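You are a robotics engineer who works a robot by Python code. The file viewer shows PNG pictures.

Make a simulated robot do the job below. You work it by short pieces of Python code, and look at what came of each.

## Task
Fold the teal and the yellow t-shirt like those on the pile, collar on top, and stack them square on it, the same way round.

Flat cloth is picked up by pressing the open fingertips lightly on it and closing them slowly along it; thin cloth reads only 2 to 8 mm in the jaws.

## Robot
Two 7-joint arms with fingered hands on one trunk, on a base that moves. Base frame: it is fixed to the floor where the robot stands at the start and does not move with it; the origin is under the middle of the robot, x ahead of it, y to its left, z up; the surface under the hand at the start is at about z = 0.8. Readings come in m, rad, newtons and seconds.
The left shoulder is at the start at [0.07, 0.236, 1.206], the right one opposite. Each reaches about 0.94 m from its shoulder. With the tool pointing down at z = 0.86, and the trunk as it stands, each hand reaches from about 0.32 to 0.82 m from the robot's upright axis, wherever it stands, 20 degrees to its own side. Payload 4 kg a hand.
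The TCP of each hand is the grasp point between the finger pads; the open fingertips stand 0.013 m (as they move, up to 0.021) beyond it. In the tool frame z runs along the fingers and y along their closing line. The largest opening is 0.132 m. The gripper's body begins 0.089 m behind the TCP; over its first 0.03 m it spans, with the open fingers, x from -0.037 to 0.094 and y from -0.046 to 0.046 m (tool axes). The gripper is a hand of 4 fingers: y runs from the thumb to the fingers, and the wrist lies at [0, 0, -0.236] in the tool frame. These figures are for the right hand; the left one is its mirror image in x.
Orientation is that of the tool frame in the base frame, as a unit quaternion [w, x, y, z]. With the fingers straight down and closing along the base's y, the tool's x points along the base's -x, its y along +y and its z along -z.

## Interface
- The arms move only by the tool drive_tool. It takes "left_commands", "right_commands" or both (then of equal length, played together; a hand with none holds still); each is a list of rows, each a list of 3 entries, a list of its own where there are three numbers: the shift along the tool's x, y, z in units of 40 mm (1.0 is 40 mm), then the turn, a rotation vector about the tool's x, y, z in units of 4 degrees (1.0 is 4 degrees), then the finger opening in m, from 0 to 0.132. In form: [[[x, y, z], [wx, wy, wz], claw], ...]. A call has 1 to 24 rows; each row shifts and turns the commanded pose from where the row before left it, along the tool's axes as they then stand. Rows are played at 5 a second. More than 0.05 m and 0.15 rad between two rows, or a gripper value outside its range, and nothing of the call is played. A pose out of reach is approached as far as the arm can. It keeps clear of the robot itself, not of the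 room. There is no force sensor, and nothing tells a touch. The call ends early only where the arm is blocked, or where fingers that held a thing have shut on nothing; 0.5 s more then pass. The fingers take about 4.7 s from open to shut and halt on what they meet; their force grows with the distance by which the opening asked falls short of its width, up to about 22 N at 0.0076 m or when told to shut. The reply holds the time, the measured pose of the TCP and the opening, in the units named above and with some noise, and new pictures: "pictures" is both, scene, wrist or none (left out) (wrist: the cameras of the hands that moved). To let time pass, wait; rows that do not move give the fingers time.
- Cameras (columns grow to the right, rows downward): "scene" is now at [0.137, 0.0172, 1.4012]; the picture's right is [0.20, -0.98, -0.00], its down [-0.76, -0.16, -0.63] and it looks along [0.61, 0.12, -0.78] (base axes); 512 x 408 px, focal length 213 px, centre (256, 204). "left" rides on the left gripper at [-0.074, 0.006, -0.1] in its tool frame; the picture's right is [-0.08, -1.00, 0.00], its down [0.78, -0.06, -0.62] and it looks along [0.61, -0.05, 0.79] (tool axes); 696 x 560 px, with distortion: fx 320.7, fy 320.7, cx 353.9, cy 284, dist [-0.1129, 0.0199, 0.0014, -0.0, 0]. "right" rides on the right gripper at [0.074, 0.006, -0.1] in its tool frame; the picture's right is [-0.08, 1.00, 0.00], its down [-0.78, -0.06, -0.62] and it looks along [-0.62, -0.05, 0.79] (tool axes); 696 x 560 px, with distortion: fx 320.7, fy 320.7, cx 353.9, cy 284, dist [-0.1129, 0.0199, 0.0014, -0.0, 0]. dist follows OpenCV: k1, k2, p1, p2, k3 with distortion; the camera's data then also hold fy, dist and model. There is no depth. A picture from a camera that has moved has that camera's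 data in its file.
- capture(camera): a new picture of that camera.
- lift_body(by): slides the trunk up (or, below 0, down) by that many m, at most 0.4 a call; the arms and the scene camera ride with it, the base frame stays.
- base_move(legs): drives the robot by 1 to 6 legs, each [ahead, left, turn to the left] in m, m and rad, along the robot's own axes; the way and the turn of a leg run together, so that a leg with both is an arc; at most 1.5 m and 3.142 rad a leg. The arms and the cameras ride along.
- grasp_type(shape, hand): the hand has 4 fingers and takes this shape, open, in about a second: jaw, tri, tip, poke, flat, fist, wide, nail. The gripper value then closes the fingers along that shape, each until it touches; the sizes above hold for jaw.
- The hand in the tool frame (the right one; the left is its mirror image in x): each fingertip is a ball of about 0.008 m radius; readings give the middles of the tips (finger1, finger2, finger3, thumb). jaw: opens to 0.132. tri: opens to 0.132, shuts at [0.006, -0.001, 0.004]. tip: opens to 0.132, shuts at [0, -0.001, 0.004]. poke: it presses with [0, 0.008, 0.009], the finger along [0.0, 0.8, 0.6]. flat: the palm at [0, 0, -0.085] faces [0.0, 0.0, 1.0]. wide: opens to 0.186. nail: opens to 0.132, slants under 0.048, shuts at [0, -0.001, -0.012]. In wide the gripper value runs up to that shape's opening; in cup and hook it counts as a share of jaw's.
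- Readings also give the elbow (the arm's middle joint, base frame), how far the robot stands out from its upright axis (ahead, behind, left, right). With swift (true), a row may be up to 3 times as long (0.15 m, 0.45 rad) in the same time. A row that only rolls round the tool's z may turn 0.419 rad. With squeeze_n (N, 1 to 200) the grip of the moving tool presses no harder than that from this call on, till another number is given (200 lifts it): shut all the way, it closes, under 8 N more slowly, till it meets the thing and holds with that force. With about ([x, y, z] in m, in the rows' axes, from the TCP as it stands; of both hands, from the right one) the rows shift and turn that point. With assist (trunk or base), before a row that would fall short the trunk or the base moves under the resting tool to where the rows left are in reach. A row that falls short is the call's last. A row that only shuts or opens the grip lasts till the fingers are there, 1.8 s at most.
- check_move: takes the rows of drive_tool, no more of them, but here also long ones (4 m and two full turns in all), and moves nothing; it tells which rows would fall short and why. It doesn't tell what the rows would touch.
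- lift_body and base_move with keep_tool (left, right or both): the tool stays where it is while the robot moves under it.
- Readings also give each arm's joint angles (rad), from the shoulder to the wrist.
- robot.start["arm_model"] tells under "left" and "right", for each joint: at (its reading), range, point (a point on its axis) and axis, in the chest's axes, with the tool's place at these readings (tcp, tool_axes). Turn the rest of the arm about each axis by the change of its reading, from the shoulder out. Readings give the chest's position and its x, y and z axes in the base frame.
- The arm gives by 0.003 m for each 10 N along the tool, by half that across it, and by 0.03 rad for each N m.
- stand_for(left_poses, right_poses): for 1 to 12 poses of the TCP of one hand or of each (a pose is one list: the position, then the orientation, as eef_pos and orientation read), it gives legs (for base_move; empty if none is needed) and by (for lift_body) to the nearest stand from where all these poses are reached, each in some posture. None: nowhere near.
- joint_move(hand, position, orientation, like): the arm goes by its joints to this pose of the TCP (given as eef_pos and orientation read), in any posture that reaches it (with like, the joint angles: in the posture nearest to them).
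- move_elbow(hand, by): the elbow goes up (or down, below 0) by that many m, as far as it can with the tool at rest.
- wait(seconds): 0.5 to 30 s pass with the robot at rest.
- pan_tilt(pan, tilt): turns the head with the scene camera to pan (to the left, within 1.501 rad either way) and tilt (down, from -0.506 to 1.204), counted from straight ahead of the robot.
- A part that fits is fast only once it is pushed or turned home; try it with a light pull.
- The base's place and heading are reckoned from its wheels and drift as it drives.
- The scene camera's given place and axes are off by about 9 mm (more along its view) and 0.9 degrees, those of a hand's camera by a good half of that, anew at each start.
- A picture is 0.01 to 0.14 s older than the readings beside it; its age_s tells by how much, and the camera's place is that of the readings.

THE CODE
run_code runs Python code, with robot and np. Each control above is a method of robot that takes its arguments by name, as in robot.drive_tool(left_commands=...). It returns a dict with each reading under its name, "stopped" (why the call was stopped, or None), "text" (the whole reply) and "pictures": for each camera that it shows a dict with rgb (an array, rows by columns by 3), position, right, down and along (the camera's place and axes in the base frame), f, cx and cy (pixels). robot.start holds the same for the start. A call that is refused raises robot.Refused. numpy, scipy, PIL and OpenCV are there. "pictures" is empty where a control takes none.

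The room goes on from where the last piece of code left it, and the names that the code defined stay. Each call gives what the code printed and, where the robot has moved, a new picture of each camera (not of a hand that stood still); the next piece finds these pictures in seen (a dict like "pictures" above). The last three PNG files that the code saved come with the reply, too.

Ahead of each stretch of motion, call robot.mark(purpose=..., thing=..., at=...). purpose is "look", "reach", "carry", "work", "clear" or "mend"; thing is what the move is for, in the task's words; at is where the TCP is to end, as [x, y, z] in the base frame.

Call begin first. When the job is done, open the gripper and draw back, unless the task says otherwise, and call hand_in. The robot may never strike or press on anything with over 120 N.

Request:
begin()

```text
The code runs in /workdir/runs/start0.
time: 0.0
left_eef_pos: [0.4396, 0.2045, 1.079]
left_orientation: [0.002, 0.002, 1.0, 0.004]
left_grip_width: 0.1319
left_shape: jaw
left_fingertips: [[-0.0237, 0.0733, 0.0048], [0.0004, 0.074, 0.0041], [0.0224, 0.0735, 0.0055], [0.0004, -0.0756, 0.0044]]
left_joint angles: [2.559, 0.654, -2.208, 2.124, -1.218, 0.642, -1.81]
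left_elbow: [0.2459, 0.4269, 1.439]
right_eef_pos: [0.5376, -0.1565, 1.1171]
right_orientation: [-0.001, -0.001, 1.0, 0.0]
right_grip_width: 0.1319
right_shape: jaw
right_fingertips: [[0.0238, 0.0734, 0.0051], [-0.0001, 0.0741, 0.0053], [-0.023, 0.0736, 0.0053], [-0.0007, -0.0739, 0.0046]]
right_joint angles: [2.459, 0.375, -2.227, 1.662, -1.246, 0.78, 1.138]
right_elbow: [0.2948, -0.3401, 1.452]
trunk travel left (down, up): [-0.686, 0.254]
robot x, y, heading: [-0.0023, 0.004, 0.007]
stands out: [0.59, 0.29, 0.51, 0.42]
chest position: [0.0039, 0.0005, 1.2061]
chest axes: [[1.0, 0.0, -0.0033], [0.0, 1.0, -0.0004], [0.0033, 0.0004, 1.0]]
head pan, tilt: [0.201, 0.892]
at 0 s; pictures: scene, right, left
```

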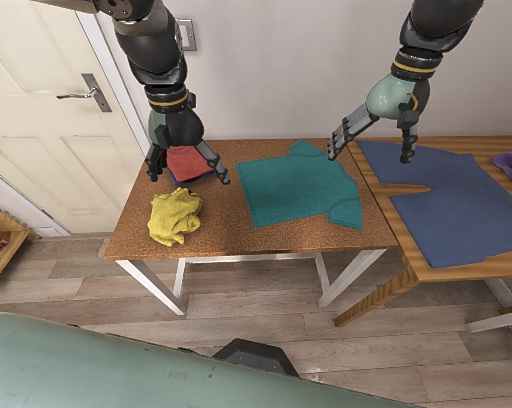

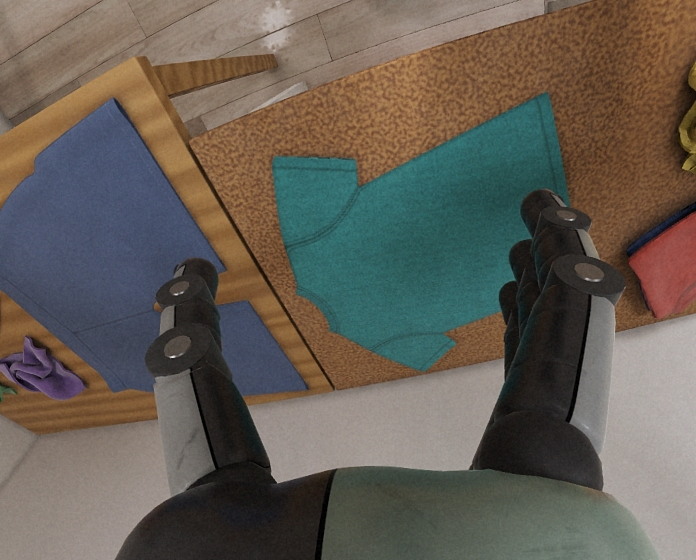

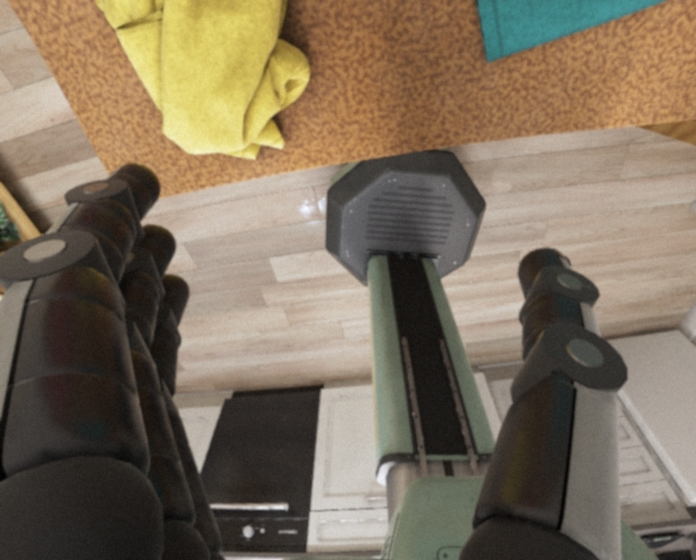

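```python
import cv2, json
from PIL import Image
print(robot.start.keys())
P=robot.start['pictures']
for k,v in P.items():
    print(k,{a:(b if a!='rgb' else b.shape) for a,b in v.items()})
print(robot.start['arm_model'])
def save(im,name,s=1,box=None):
    if box: im=im[box[1]:box[3],box[0]:box[2]]
    if s!=1: im=cv2.resize(im,None,fx=s,fy=s,interpolation=cv2.INTER_CUBIC)
    Image.fromarray(im).save(name)
save(P['scene']['rgb'],'s0.png',4,(90,110,410,290))
```

```text
dict_keys(['stopped', 'text', 'time', 'left_eef_pos', 'left_orientation', 'left_grip_width', 'left_shape', 'left_fingertips', 'left_joint angles', 'left_elbow', 'right_eef_pos', 'right_orientation', 'right_grip_width', 'right_shape', 'right_fingertips', 'right_joint angles', 'right_elbow', 'trunk travel left (down, up)', 'robot x, y, heading', 'stands out', 'chest position', 'chest axes', 'head pan, tilt', 'pictures', 'arm_model'])
scene {'position': array([0.137 , 0.0172, 1.4012]), 'right': array([ 1.993e-01, -9.799e-01, -3.000e-04]), 'down': array([-0.7644, -0.1552, -0.6257]), 'along': array([ 0.6132,  0.1249, -0.78  ]), 'f': 212.9, 'cx': 256.0, 'cy': 204.0, 'age_s': 0.033, 'rgb': (408, 512, 3)}
right {'position': array([ 0.4633, -0.1516,  1.2171]), 'right': array([ 7.610e-02,  9.971e-01, -3.000e-04]), 'down': array([ 0.7853, -0.0598,  0.6162]), 'along': array([ 0.6144, -0.0472, -0.7875]), 'f': 320.7, 'cx': 353.9, 'cy': 284.0, 'fy': 320.7, 'dist': array([-0.1129,  0.0199,  0.0014, -0.    ,  0.    ]), 'model': 'radial', 'age_s': 0.031, 'rgb': (560, 696, 3)}
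left {'position': array([0.513 , 0.209 , 1.1797]), 'right': array([ 0.0736, -0.9973, -0.0057]), 'down': array([-0.7873, -0.0616,  0.6134]), 'along': array([-0.6121, -0.0406, -0.7898]), 'f': 320.7, 'cx': 353.9, 'cy': 284.0, 'fy': 320.7, 'dist': array([-0.1129,  0.0199,  0.0014, -0.    ,  0.    ]), 'model': 'radial', 'age_s': 0.05, 'rgb': (560, 696, 3)}
{'left': {'at': [2.55848, 0.65415, -2.20837, 2.12407, -1.21789, 0.6428, -1.80991], 'range': [[-1.15192, 2.96706], [-0.40143, 2.56563], [-2.56563, 2.56563], [0.03491, 2.51327], [-1.46608, 1.46608], [-2.00713, 2.00713], [-3.00197, 3.00197]], 'point': [[0.066, 0.1618, 0.0006], [0.066, 0.2351, 0.0006], [0.1113, 0.2985, 0.0698], [0.2411, 0.4263, 0.2339], [0.3839, 0.1905, 0.1749], [0.4302, 0.2019, 0.1126], [0.4308, 0.2023, 0.0576]], 'axis': [[0.0, -1.0, -0.0004], [-0.8366, -0.0002, 0.5479], [-0.4348, -0.6082, -0.6641], [0.4738, 0.4727, -0.7431], [-0.7724, -0.1823, -0.6084], [-0.2332, 0.9724, 0.0047], [-0.0099, -0.0072, 0.9999]], 'slides': [False, False, False, False, False, False, False], 'tcp': [0.4326, 0.2036, -0.1237], 'tool_axes': [[-0.9999, 0.0038, -0.0099], [0.0037, 1.0, 0.0073], [0.0099, 0.0072, -0.9999]]}, 'right': {'at': [2.4583, 0.3749, -2.22669, 1.6612, -1.24686, 0.77946, 1.13813], 'range': [[-1.15192, 2.96706], [-0.40143, 2.56563], [-2.56563, 2.56563], [0.03491, 2.51327], [-1.46608, 1.46608], [-2.00713, 2.00713], [-3.00197, 3.00197]], 'point': [[0.066, -0.1627, 0.0004], [0.066, -0.2359, 0.0004], [0.127, -0.2741, 0.0758], [0.2899, -0.3401, 0.2468], [0.4785, -0.1344, 0.2067], [0.5289, -0.1574, 0.1511], [0.5292, -0.1574, 0.0961]], 'axis': [[0.0, -1.0, -0.0004], [0.7776, 0.0002, -0.6287], [0.5851, -0.3664, 0.7235], [-0.4758, 0.5673, 0.6721], [0.642, -0.2983, 0.7063], [0.4184, 0.9083, 0.0032], [0.0056, 0.001, -1.0]], 'slides':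 [False, False, False, False, False, False, False], 'tcp': [0.5302, -0.1572, -0.0852], 'tool_axes': [[-1.0, -0.001, -0.0056], [-0.001, 1.0, 0.001], [0.0056, 0.001, -1.0]]}}
at 0 s; pictures: s0.png
```

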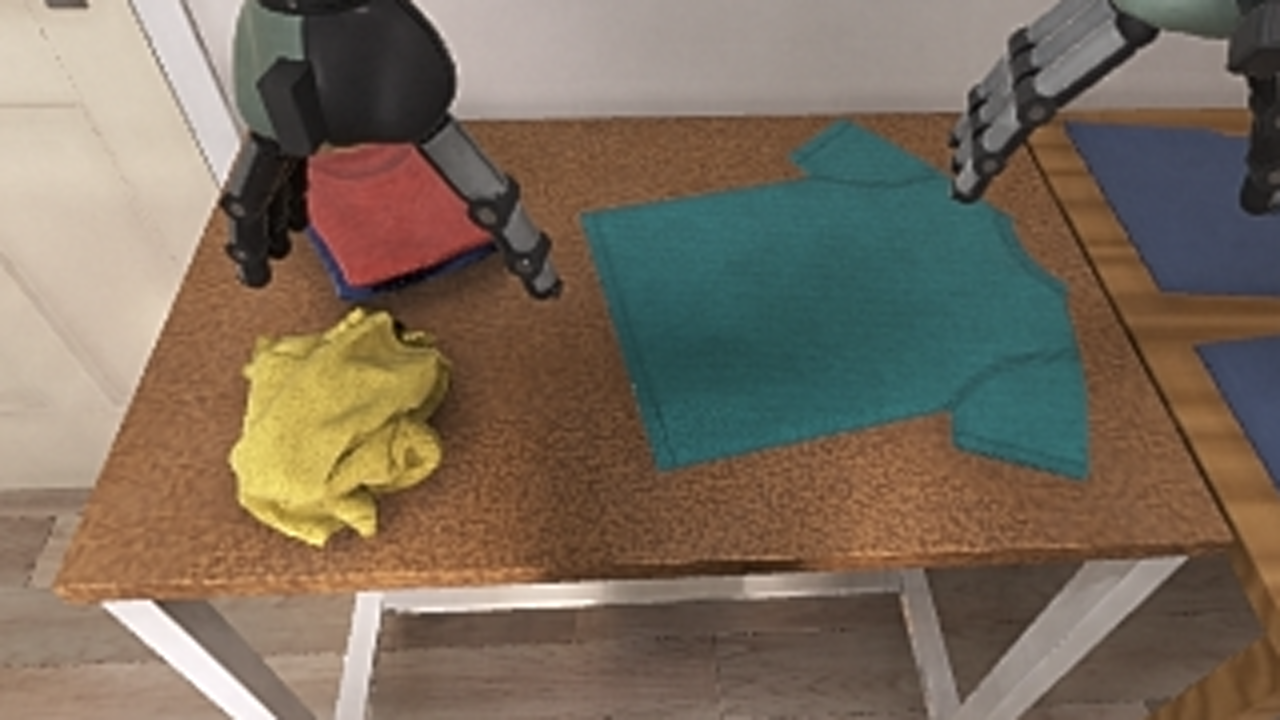

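```python
from scipy.spatial.transform import Rotation as Rot
def Kd(c):
    K=np.array([[c['f'],0,c['cx']],[0,c.get('fy',c['f']),c['cy']],[0,0,1.]])
    d=np.array(c.get('dist',np.zeros(5)),float)
    return K,d
def ray(c,uv):
    K,d=Kd(c)
    p=cv2.undistortPointsIter(np.array([[uv]],float),K,d,None,None,(cv2.TERM_CRITERIA_COUNT|cv2.TERM_CRITERIA_EPS,50,1e-9))[0,0]
    v=p[0]*c['right']+p[1]*c['down']+c['along']
    return np.array(c['position']),v/np.linalg.norm(v)
def onz(c,uv,z):
    o,v=ray(c,uv); return o+v*(z-o[2])/v[2]
def proj(c,X):
    X=np.asarray(X,float); sh=X.shape[:-1]
    D=X.reshape(-1,3)-c['position']
    zc=D@c['along']; zz=np.where(zc>1e-3,zc,1e-3)
    x=D@c['right']/zz; y=D@c['down']/zz
    K,d=Kd(c); r2=x*x+y*y
    k=1+d[0]*r2+d[1]*r2**2+d[4]*r2**3
    xd=x*k+2*d[2]*x*y+d[3]*(r2+2*x*x); yd=y*k+d[2]*(r2+2*y*y)+2*d[3]*x*y
    u=K[0,0]*xd+K[0,2]; v=K[1,1]*yd+K[1,2]
    u=np.where((zc>1e-3)&(r2<4),u,-1e4)
    return np.stack([u,v],-1).reshape(*sh,2)
def tri(obs):
    A=np.zeros((3,3));b=np.zeros(3)
    for c,uv in obs:
        o,v=ray(c,uv); M=np.eye(3)-np.outer(v,v); A+=M;b+=M@o
    X=np.linalg.solve(A,b)
    return X,[np.round(proj(c,X)-uv,1) for c,uv in obs]
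def ortho(c,z,xr=(0.3,1.0),yr=(-0.45,0.65),res=0.001,grid=True,name=None):
    xs=np.arange(xr[1],xr[0],-res); ys=np.arange(yr[1],yr[0],-res)
    Y,X=np.meshgrid(ys,xs)
    uv=proj(c,np.stack([X,Y,np.full_like(X,z)],-1)).astype(np.float32)
    im=cv2.remap(c['rgb'],uv[...,0],uv[...,1],cv2.INTER_CUBIC)
    im=np.ascontiguousarray(im)
    if grid:
        ov=im.copy()
        for x in np.arange(np.ceil(xr[0]*20)/20,xr[1]+1e-6,0.05):
            r=int(round((xr[1]-x)/res)); cv2.line(ov,(0,r),(im.shape[1],r),(255,255,255),1)
        for y in np.arange(np.ceil(yr[0]*20)/20,yr[1]+1e-6,0.05):
            q=int(round((yr[1]-y)/res)); cv2.line(ov,(q,0),(q,im.shape[0]),(255,255,255),1)
        im=cv2.addWeighted(im,0.78,ov,0.22,0)
        for x in np.arange(np.ceil(xr[0]*20)/20,xr[1]+1e-6,0.05):
            r=int(round((xr[1]-x)/res)); cv2.putText(im,'%.2f'%x,(2,r-2),cv2.FONT_HERSHEY_SIMPLEX,0.4,(255,255,255),1,cv2.LINE_AA)
        for y in np.arange(np.ceil(yr[0]*20)/20,yr[1]+1e-6,0.05):
            q=int(round((yr[1]-y)/res)); cv2.putText(im,'%.2f'%y,(q+2,12),cv2.FONT_HERSHEY_SIMPLEX,0.4,(255,255,255),1,cv2.LINE_AA)
    if name: Image.fromarray(im).save(name)
    return im
S0,R0,L0=P['scene'],P['right'],P['left']
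def s4(u,v): return (90+(u+.5)/4-.5,110+(v+.5)/4-.5)
print(tri([(S0,s4(660,471)),(R0,(549,92)),(L0,(487,61))]))
print(tri([(S0,s4(1087,480)),(R0,(272,156))]))
print(tri([(S0,s4(954,446)),(R0,(356,159))]))
print(tri([(S0,s4(845,120)),(R0,(424,372))]))
print(tri([(S0,s4(790,157)),(R0,(455,340))]))
print(tri([(R0,(549,92)),(L0,(487,61))]))
ortho(S0,0.8,name='a.png');ortho(R0,0.8,name='b.png');ortho(L0,0.8,name='c.png');
```

```text
(array([0.51513076, 0.08453836, 0.79947593]), [array([ 4.2, -0.3]), array([ 5.4, -0.7]), array([-9.6,  1.4])])
(array([ 0.57679395, -0.26030703,  0.79188415]), [array([2.5, 0.8]), array([5.9, 1.2])])
(array([ 0.59462808, -0.15247544,  0.78201885]), [array([1.8, 1.2]), array([4.8, 2.4])])
(array([ 1.15496666, -0.02339063,  0.71897271]), [array([0. , 0.6]), array([0.3, 1.2])])
(array([1.02247793, 0.03743221, 0.739878  ]), [array([0.3, 1.7]), array([1.7, 3.5])])
(array([0.51654895, 0.076152  , 0.80257194]), [array([-0.2,  0.9]), array([-0.4,  1.1])])
at 0 s; pictures: a.png, b.png, c.png
```

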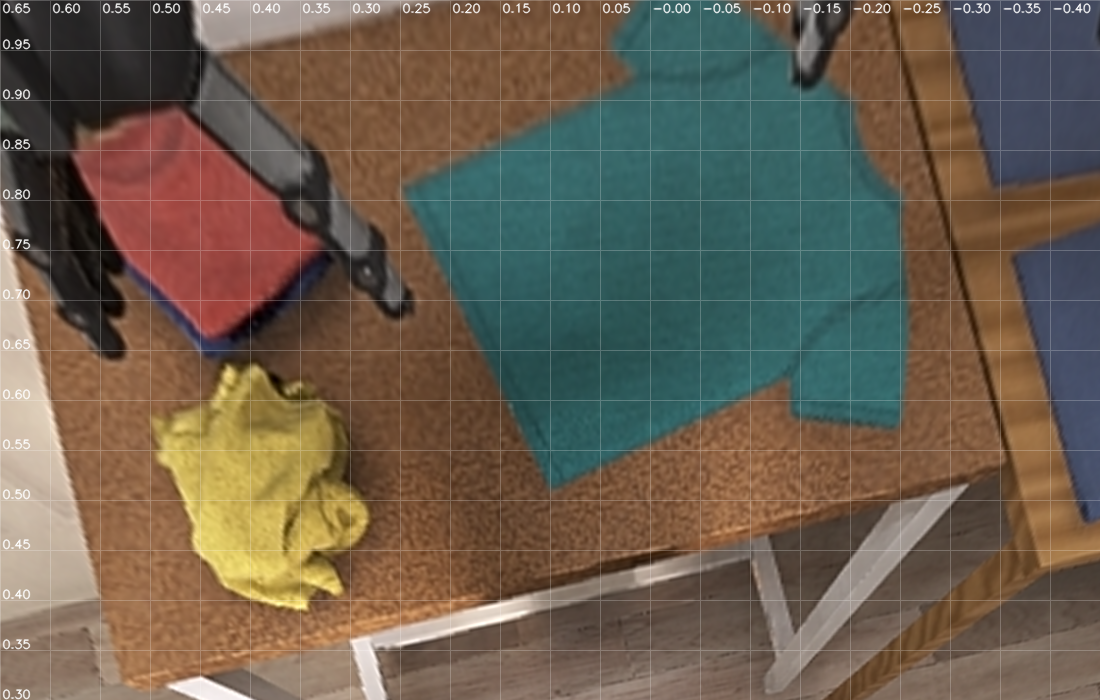

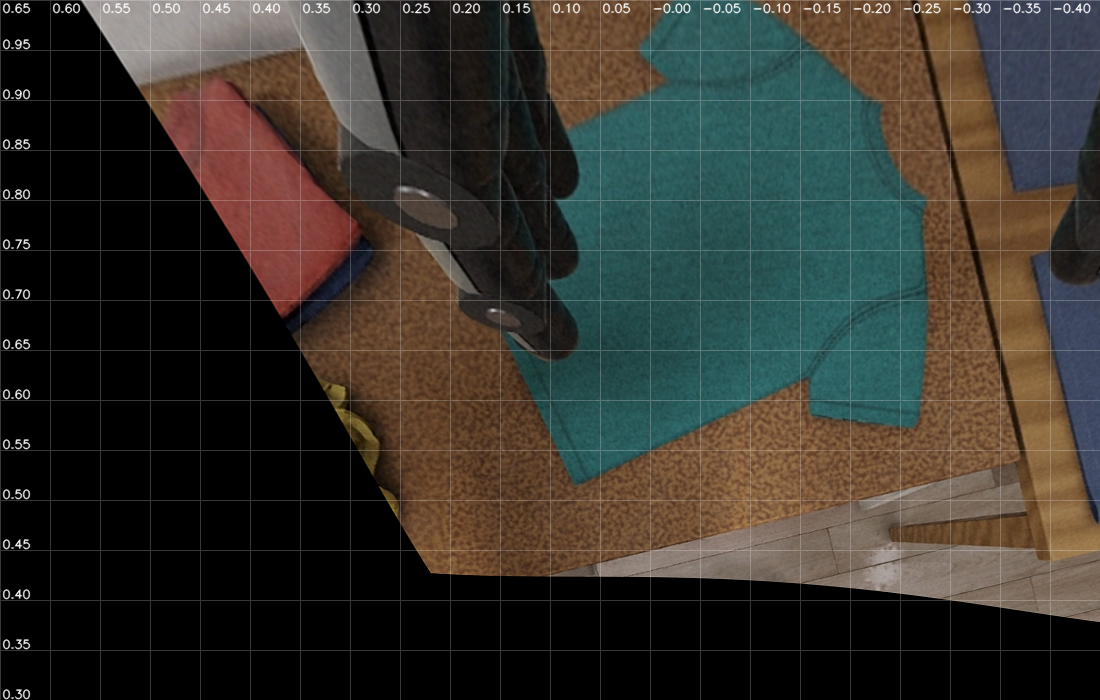

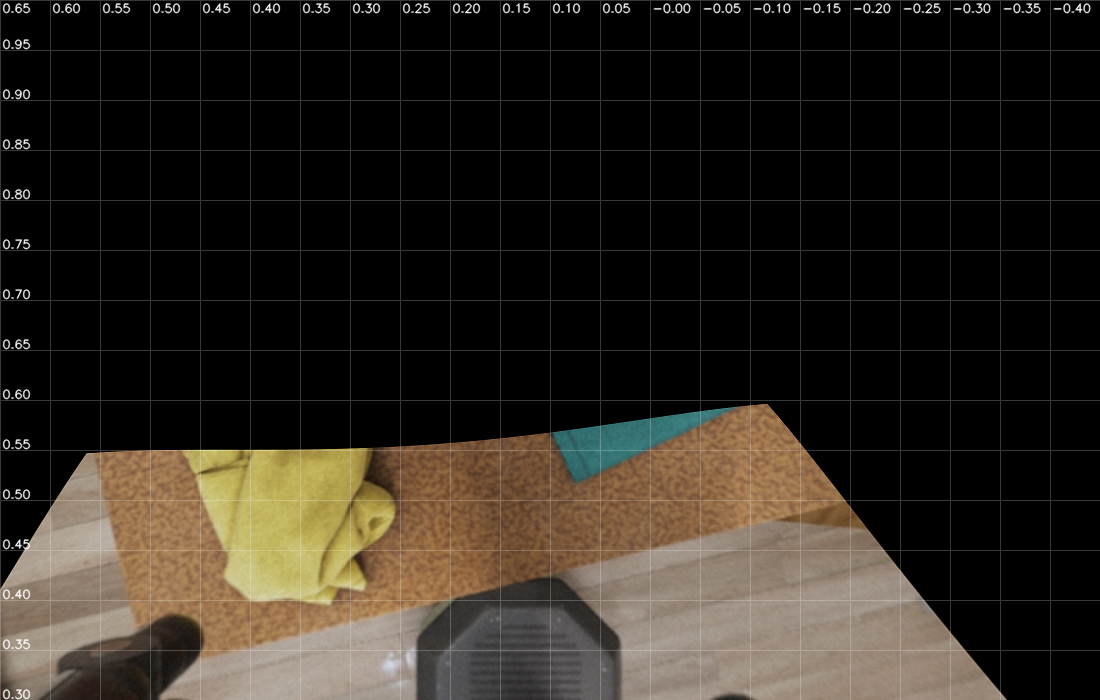

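```python
r=robot.capture(camera='right'); R1=r['pictures']['right']
save(R1['rgb'][::-1,::-1].copy(),'a.png',6,(0,220,110,380))
save(R1['rgb'][::-1,::-1].copy(),'b.png',4,(230,170,450,420))
def quat(R):
    q=Rot.from_matrix(R).as_quat(); return [float(q[3]),float(q[0]),float(q[1]),float(q[2])]
def mat(q): return Rot.from_quat([q[1],q[2],q[3],q[0]]).as_matrix()
def Rz(a): return Rot.from_euler('z',a,degrees=True).as_matrix()
D0=np.diag([-1.,1,-1])
def down(yaw): return Rz(yaw)@D0
print(robot.stand_for(left_poses=[[0.53,0.06,0.812]+quat(down(205)),[0.79,0.19,0.812]+quat(down(205))],
   right_poses=[[0.60,-0.22,0.812]+quat(down(25)),[0.99,-0.05,0.812]+quat(down(25))]))
```

```text
{'stopped': None, 'text': 'legs: [[0.375, 0.075, 0.0], [0.0, 0.0, 0.262]]\nby: 0.1', 'legs': [[0.375, 0.075, 0.0], [0.0, 0.0, 0.262]], 'by': 0.1, 'pictures': {}}
at 0 s; pictures: scene, a.png, b.png
```

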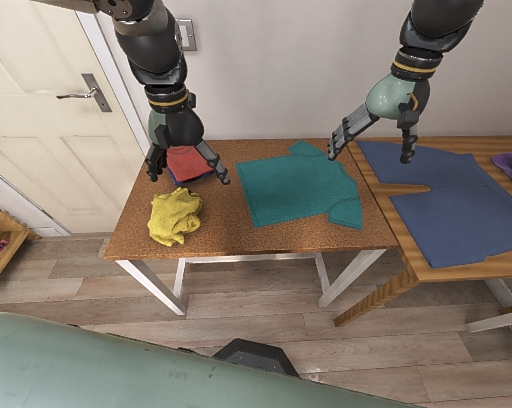

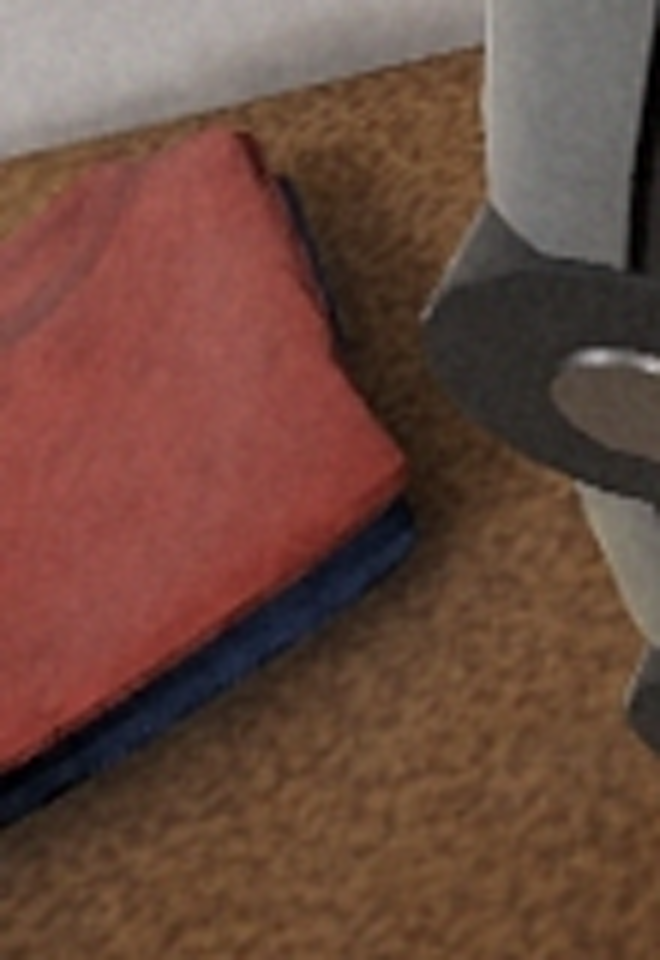

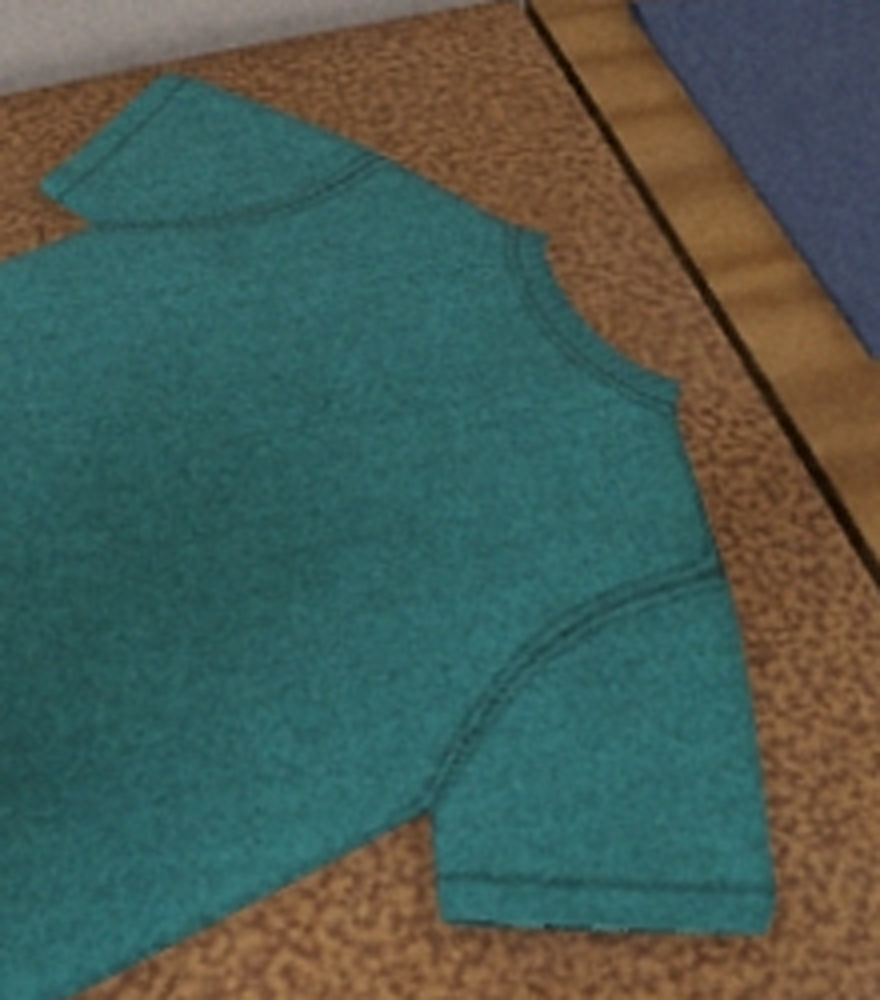

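```python
from scipy.optimize import least_squares
AM=robot.start['arm_model']
def rodr(a,t):
    K=np.array([[0,-a[2],a[1]],[a[2],0,-a[0]],[-a[1],a[0],0]]); return np.eye(3)+np.sin(t)*K+(1-np.cos(t))*K@K
MD={}
for h in AM:
    m=AM[h]; ax=np.array(m['axis']); ax/=np.linalg.norm(ax,axis=1)[:,None]
    T=np.array(m['tool_axes']).T; U,_,V=np.linalg.svd(T)
    MD[h]=dict(at=np.array(m['at']),rng=np.array(m['range']),pt=np.array(m['point']),ax=ax,tcp=np.array(m['tcp']),R=U@V)
def fk(h,q,full=False):
    m=MD[h]; R=np.eye(3); t=np.zeros(3); pts=[];axs=[]
    for i in range(7):
        pts.append(R@m['pt'][i]+t); axs.append(R@m['ax'][i])
        Ri=rodr(m['ax'][i],q[i]-m['at'][i]); ti=m['pt'][i]-Ri@m['pt'][i]
        t=R@ti+t; R=R@Ri
    p=R@m['tcp']+t; Rt=R@m['R']
    return (p,Rt,np.array(pts),np.array(axs)) if full else (p,Rt)
def ik(h,p,R,q0,it=60,marg=0.05):
    m=MD[h]; q=np.array(q0,float); lo=m['rng'][:,0]+marg; hi=m['rng'][:,1]-marg
    for k in range(it):
        pp,RR,pts,axs=fk(h,q,True)
        e=np.r_[p-pp,0.3*Rot.from_matrix(R@RR.T).as_rotvec()]
        if np.linalg.norm(e)<3e-4: break
        J=np.vstack([np.cross(axs,pp-pts).T,0.3*axs.T])
        free=np.ones(7,bool)
        for _ in range(3):
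            Jf=J*free
            dq=Jf.T@np.linalg.solve(Jf@Jf.T+2e-4*np.eye(6),e)
            bad=((q<=lo+1e-9)&(dq<0))|((q>=hi-1e-9)&(dq>0))
            if not bad.any(): break
            free&=~bad
        s=min(1,0.4/max(1e-9,np.abs(dq).max())); q=np.clip(q+s*dq,lo,hi)
    return q,np.linalg.norm(e)
def ikw(h,p,R,stand,q0=None):
    x,y,th,z=stand; C=Rz(th)
    if q0 is None:
        q0=MD['right']['at'].copy()
    return ik(h,C.T@(np.array(p)-[x,y,z]),C.T@R,q0)
def lean(R,dirdeg,ang):
    # fingers point ang degrees toward the horizontal direction dirdeg
    ax=Rz(dirdeg)@np.array([0,-1.,0]); return rodr(ax,np.radians(ang))@R
np.set_printoptions(precision=3,suppress=True,linewidth=160)
for st in [(0.2,-0.1,22,1.206),(0.24,-0.08,22,1.206),(0.24,-0.08,22,1.3),(0.24,-0.08,22,1.12)]:
    print(st)
    for h,p,R in [('left',(0.53,0.06,0.812),down(205)),('left',(0.79,0.19,0.812),down(205)),('left',(0.6,0.1,0.9),down(205)),('right',(0.6,-0.22,0.812),down(25)),('right',(0.68,-0.17,0.95),down(25)),('right',(0.99,-0.05,0.812),down(25)),('right',(0.99,-0.05,0.812),lean(down(25),25,20))]:
        q,e=ikw(h,p,R,st); print(h,p,q,round(e,4))
```

```text
(0.2, -0.1, 22, 1.206)
left (0.53, 0.06, 0.812) [ 1.855  0.125 -2.16   2.085 -0.956 -0.003  1.925] 0.0
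left (0.79, 0.19, 0.812) [ 1.712 -0.097 -2.411  0.897 -0.921  0.615  1.195] 0.0
left (0.6, 0.1, 0.9) [ 2.033  0.212 -2.111  1.944 -1.009  0.274  1.738] 0.0
right (0.6, -0.22, 0.812) [ 2.002  0.885 -2.477  2.414 -0.986 -0.207  1.289] 0.0
right (0.68, -0.17, 0.95) [ 2.322  0.79  -2.332  2.239 -1.122  0.29   1.263] 0.0
right (0.99, -0.05, 0.812) [ 1.488 -0.003 -2.516  0.237 -1.045  0.916  0.52 ] 0.0416
right (0.99, -0.05, 0.812) [ 1.739  0.332 -2.446  1.066 -0.634  0.25   0.888] 0.0002
(0.24, -0.08, 22, 1.206)
left (0.53, 0.06, 0.812) [ 1.854  0.078 -2.143  2.194 -0.961 -0.064  2.065] 0.0
left (0.79, 0.19, 0.812) [ 1.774  0.003 -2.325  1.183 -0.921  0.459  1.307] 0.0
left (0.6, 0.1, 0.9) [ 2.042  0.214 -2.072  2.083 -1.011  0.223  1.867] 0.0
right (0.6, -0.22, 0.812) [ 1.373  1.129 -1.745  2.463 -1.416 -0.295  1.265] 0.0159
right (0.68, -0.17, 0.95) [ 2.36   0.87  -2.318  2.395 -1.156  0.257  1.34 ] 0.0
right (0.99, -0.05, 0.812) [ 1.647  0.144 -2.516  0.677 -0.932  0.739  0.695] 0.0
right (0.99, -0.05, 0.812) [ 1.811  0.438 -2.441  1.318 -0.642  0.115  0.929] 0.0001
(0.24, -0.08, 22, 1.3)
left (0.53, 0.06, 0.812) [ 1.63   0.029 -2.274  2.02  -0.898 -0.225  1.941] 0.0
left (0.79, 0.19, 0.812) [ 1.572 -0.061 -2.392  0.995 -0.839  0.414  1.268] 0.0
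left (0.6, 0.1, 0.9) [ 1.846  0.152 -2.188  1.989 -0.941  0.035  1.814] 0.0002
right (0.6, -0.22, 0.812) [ 1.672  0.882 -2.514  2.326 -0.828 -0.491  1.165] 0.0
right (0.68, -0.17, 0.95) [ 2.11   0.821 -2.406  2.331 -1.026 -0.008  1.302] 0.0002
right (0.99, -0.05, 0.812) [ 1.4    0.069 -2.516  0.4   -0.863  0.742  0.658] 0.0076
right (0.99, -0.05, 0.812) [ 1.6    0.374 -2.458  1.142 -0.525  0.083  0.906] 0.0
(0.24, -0.08, 22, 1.12)
left (0.53, 0.06, 0.812) [ 2.053  0.149 -2.001  2.291 -1.     0.145  2.131] 0.0
left (0.79, 0.19, 0.812) [ 1.938  0.033 -2.281  1.262 -0.998  0.555  1.31 ] 0.0
left (0.6, 0.1, 0.9) [ 2.21   0.268 -1.969  2.1   -1.074  0.429  1.868] 0.0
right (0.6, -0.22, 0.812) [ 1.853  1.105 -1.933  2.463 -1.416  0.092  1.283] 0.0467
right (0.68, -0.17, 0.95) [ 2.566  0.876 -2.238  2.368 -1.261  0.523  1.313] 0.0
right (0.99, -0.05, 0.812) [ 1.822  0.169 -2.516  0.786 -1.028  0.792  0.67 ] 0.0001
right (0.99, -0.05, 0.812) [ 1.983  0.468 -2.422  1.4   -0.75   0.194  0.937] 0.0
at 0 s; pictures: none, as the robot has not moved
```

```python
ST=dict(robot.start)
def upd(r):
    for k,v in r.items():
        if k not in('pictures',): ST[k]=v
    if r.get('stopped'): print('STOPPED',r['stopped'])
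    return r
def leg_to(x,y,thdeg):
    x0,y0,t0=ST['robot x, y, heading']; dt=np.radians(thdeg)-t0
    d=Rz(np.degrees(-t0-dt/2))[:2,:2]@np.array([x-x0,y-y0])
    if abs(dt)>1e-4: d/=np.sin(dt/2)/(dt/2)
    return [float(d[0]),float(d[1]),float(dt)]
robot.mark(purpose='reach',thing='teal t-shirt',at=[0.6,-0.05,1.08])
r=upd(robot.base_move(legs=[leg_to(0.2,-0.1,22)]))
r=upd(robot.pan_tilt(pan=0.1,tilt=1.0))
print(r['text'])
```

```text
time: 3.4
left_eef_pos: [0.5341, 0.2483, 1.0791]
left_orientation: [0.0, -0.186, 0.983, 0.004]
left_grip_width: 0.1319
left_shape: jaw
left_fingertips: [[-0.0237, 0.0733, 0.0048], [0.0004, 0.074, 0.0041], [0.0224, 0.0735, 0.0055], [0.0004, -0.0756, 0.0044]]
left_joint angles: [2.559, 0.654, -2.21, 2.122, -1.218, 0.644, -1.812]
left_elbow: [0.272, 0.384, 1.4389]
right_eef_pos: [0.7576, -0.0511, 1.1175]
right_orientation: [-0.001, -0.188, 0.982, 0.0]
right_grip_width: 0.1319
right_shape: jaw
right_fingertips: [[0.0238, 0.0734, 0.0051], [-0.0001, 0.0741, 0.0053], [-0.023, 0.0736, 0.0053], [-0.0007, -0.0739, 0.0046]]
right_joint angles: [2.457, 0.374, -2.227, 1.658, -1.248, 0.782, 1.136]
right_elbow: [0.599, -0.3099, 1.4521]
trunk travel left (down, up): [-0.686, 0.254]
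robot x, y, heading: [0.1979, -0.1012, 0.378]
stands out: [0.59, 0.29, 0.51, 0.42]
chest position: [0.2035, -0.102, 1.2059]
chest axes: [[0.9298, 0.3682, -0.0034], [-0.3682, 0.9298, -0.0003], [0.003, 0.0016, 1.0]]
head pan, tilt: [0.098, 0.998]
at 3 s; pictures: scene, right, left
```

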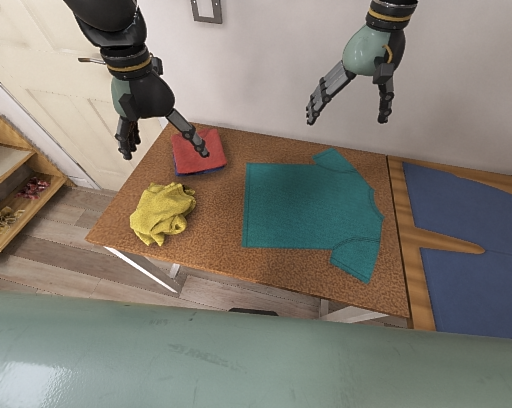

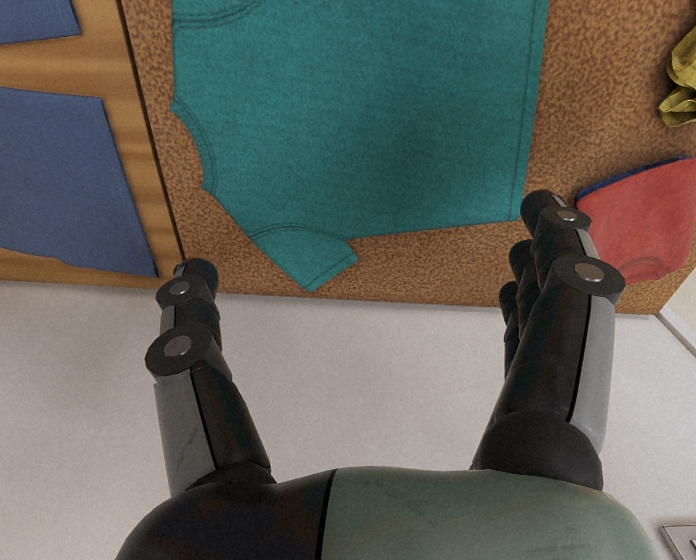

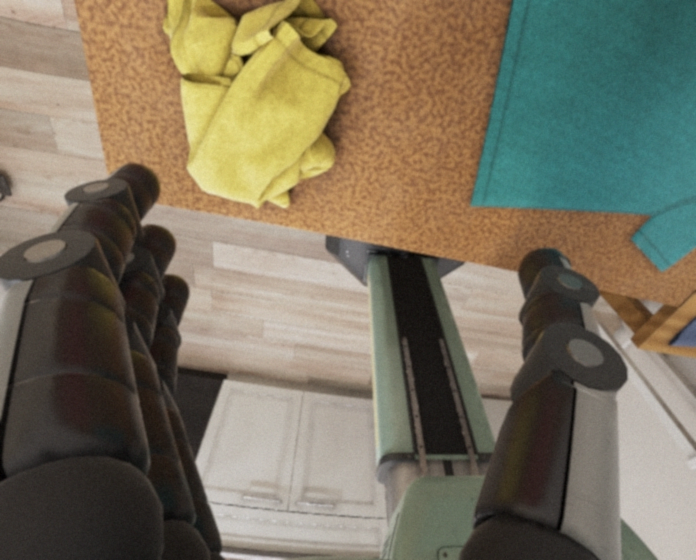

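```python
S1,R1,L1=seen['scene'],seen['right'],seen['left']
B=dict(xr=(0.3,1.1),yr=(-0.45,0.7))
ortho(S1,0.8,name='a.png',**B);ortho(R1,0.8,name='b.png',**B);ortho(L1,0.8,name='c.png',**B);
```

```text
at 3 s; pictures: a.png, b.png, c.png
```

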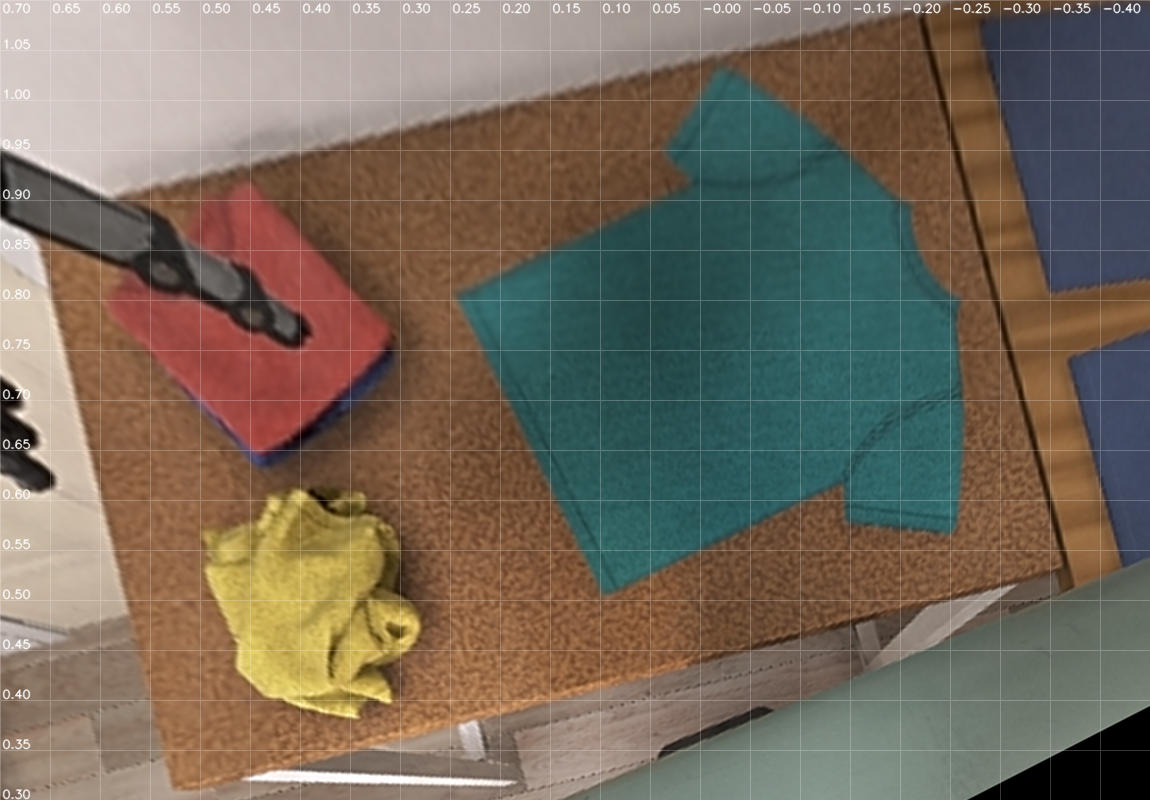

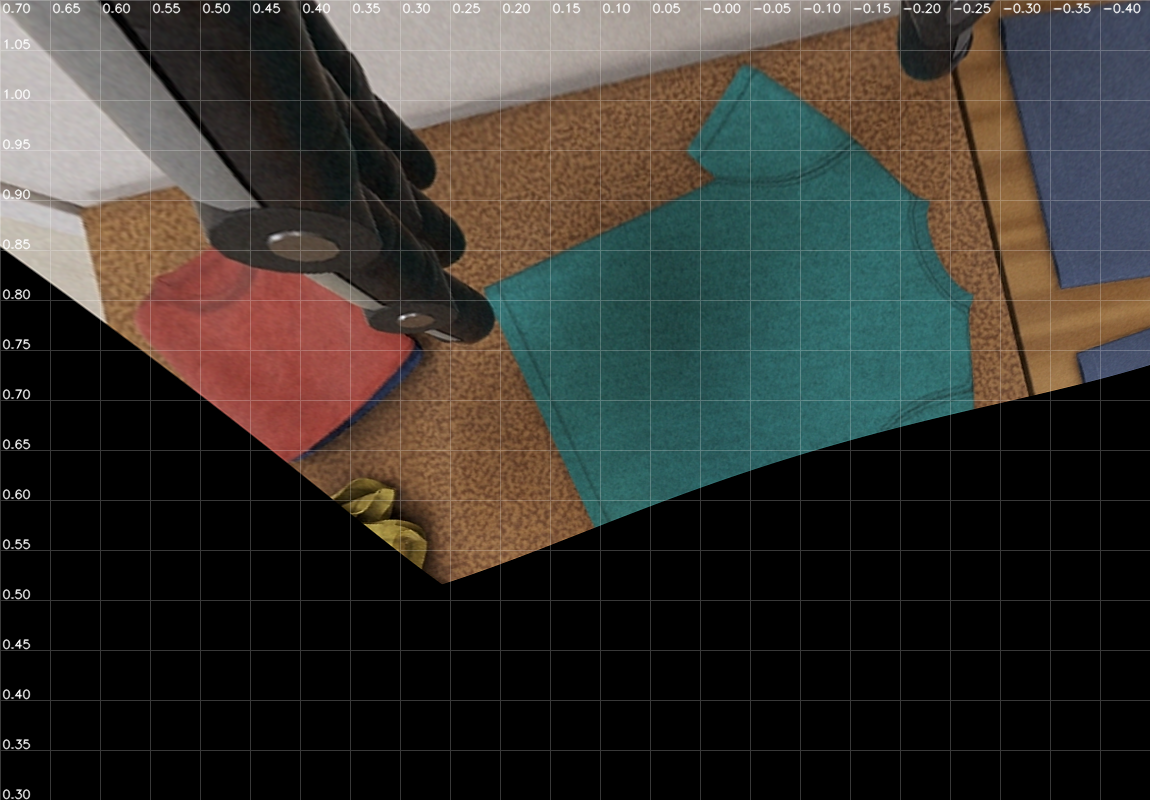

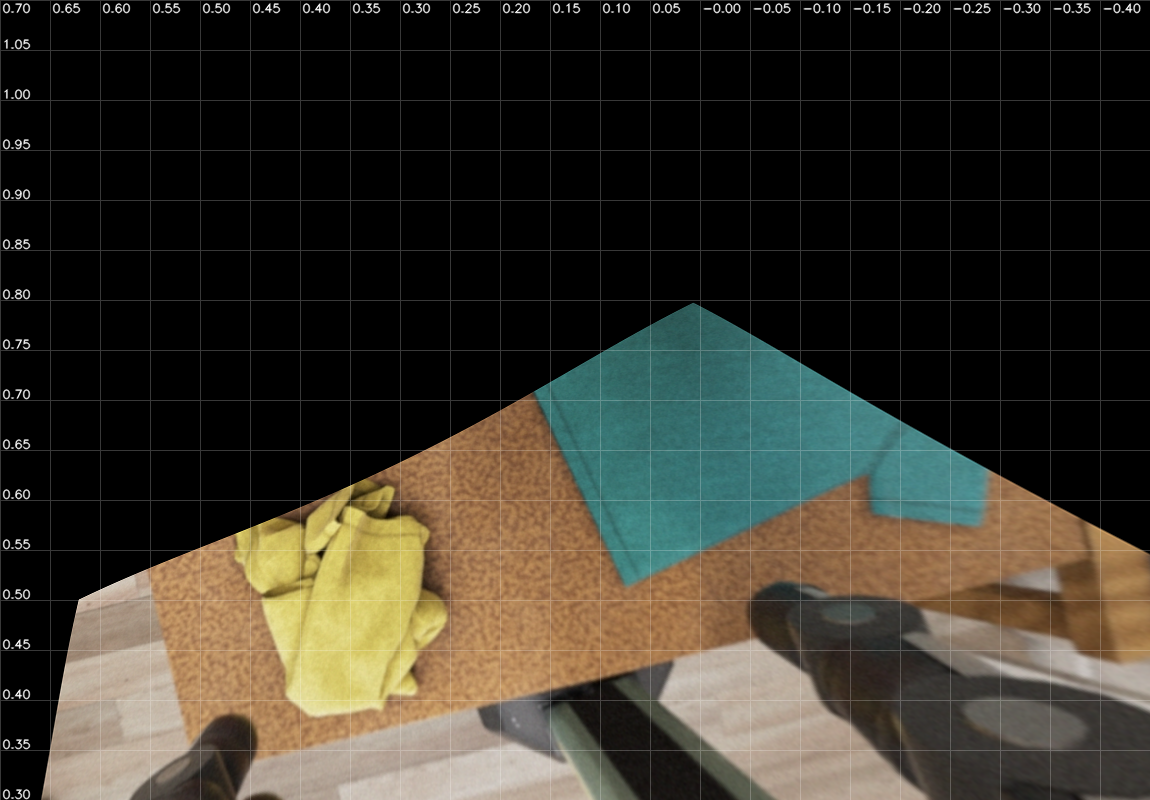

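```python
def o1(c,px): return proj(c,[1.1-px[1]/1000,0.7-px[0]/1000,0.8])
def o0(c,px): return proj(c,[1.0-px[1]/1000,0.65-px[0]/1000,0.8])
OBS=[]
def add(kind,c,f,d):
    for k,v in d.items(): OBS.append((kind,c,k,f(c,v)))
add('scene',S1,o1,dict(hn=(607,596),hf=(457,294),an=(843,483),inn=(846,522),tn=(955,535),nn=(961,299),nf=(910,203),tf=(724,66),inf=(665,152),af=(691,179)))
add('right',R1,o1,dict(hf=(485,289),nn=(973,296),nf=(929,201),tf=(745,64),inf=(687,150),af=(714,178)))
add('left',L1,o1,dict(hn=(626,587),an=(868,475),inn=(871,514),tn=(982,527)))
add('scene',S0,o0,dict(hn=(553,490),hf=(403,187),an=(789,377),inn=(793,415),tn=(899,429),nn=(903,192),nf=(853,99),inf=(611,46)))
add('right',R0,o0,dict(hn=(577,485),an=(808,378),inn=(811,415),tn=(917,428),nn=(927,198),nf=(881,101),inf=(639,49),af=(667,79)))
add('left',L0,o0,dict(hn=(576,484)))
names=sorted({o[2] for o in OBS})
def corr(c,d):
    A=np.stack([c['right'],c['down'],c['along']],1); U,_,V=np.linalg.svd(A);A=U@V
    A2=A@Rot.from_rotvec(d[3:]).as_matrix(); c2=dict(c)
    c2.update(position=c['position']+A@d[:3],right=A2[:,0],down=A2[:,1],along=A2[:,2]); return c2
KI={'scene':0,'right':1,'left':2}
def resid(x):
    cs=x[:18].reshape(3,6); z=x[18]; pts=x[19:].reshape(-1,2); out=[]
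    for kind,c,k,uv in OBS:
        out+=list((proj(corr(c,cs[KI[kind]]),[*pts[names.index(k)],z])-uv)/(0.7 if kind=='scene' else 1.5))
    out+=list(cs[0]/[.007,.007,.01,.012,.012,.012])+list(cs[1]/[.004,.004,.005,.006,.006,.006])+list(cs[2]/[.004,.004,.005,.006,.006,.006])
    return np.array(out)
x0=np.r_[np.zeros(18),0.8,np.concatenate([onz(*[(o[1],o[3]) for o in OBS if o[2]==n][0],0.8)[:2] for n in names])]
s=least_squares(resid,x0); CC={k:s.x[:18].reshape(3,6)[i] for k,i in KI.items()}
cov=np.linalg.inv(s.jac.T@s.jac)
print(CC,s.x[18],np.sqrt(cov[18,18]),np.std(s.fun))
TP=dict(zip(names,s.x[19:].reshape(-1,2))); print(TP)
def cam(k,src=None): return corr((src or seen)[k],CC[k])
O=(TP['hn']+TP['hf'])/2; U=(TP['nn']+TP['nf'])/2-O; print(np.linalg.norm(U)); U/=np.linalg.norm(U); V=np.array([-U[1],U[0]])
print(O,U,V,np.degrees(np.arctan2(V[1],V[0])))
for k,v in TP.items(): print(k,np.array([(v-O)@U,(v-O)@V]))
BP=dict(xr=(0.58,0.98),yr=(0.22,0.66),res=0.0005)
ortho(corr(S1,CC['scene']),0.825,name='a.png',**BP);ortho(corr(R1,CC['right']),0.825,name='b.png',**BP);ortho(corr(R0,CC['right']),0.825,name='c.png',**BP);
```

```text
{'scene': array([ 0.006, -0.   ,  0.01 , -0.001,  0.02 ,  0.003]), 'right': array([ 0.001,  0.003, -0.006,  0.001,  0.003, -0.002]), 'left': array([ 0.001, -0.001,  0.005,  0.001, -0.003, -0.002])} 0.8038828910443178 0.004812265529907617 0.41116962879207924
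{'af': array([ 0.922, -0.012]), 'an': array([ 0.622, -0.156]), 'hf': array([0.81 , 0.219]), 'hn': array([0.513, 0.077]), 'inf': array([0.95 , 0.015]), 'inn': array([ 0.584, -0.159]), 'nf': array([ 0.899, -0.227]), 'nn': array([ 0.804, -0.274]), 'tf': array([ 1.036, -0.044]), 'tn': array([ 0.571, -0.266])}
0.4415680042132804
[0.661 0.148] [ 0.431 -0.903] [0.903 0.431] 25.510156628200686
af [0.256 0.167]
an [ 0.258 -0.166]
hf [-0.     0.164]
hn [ 0.    -0.164]
inf [0.245 0.203]
inn [ 0.244 -0.202]
nf [0.441 0.053]
nn [ 0.442 -0.053]
tf [0.334 0.256]
tn [ 0.335 -0.26 ]
at 3 s; pictures: a.png, b.png, c.png
```

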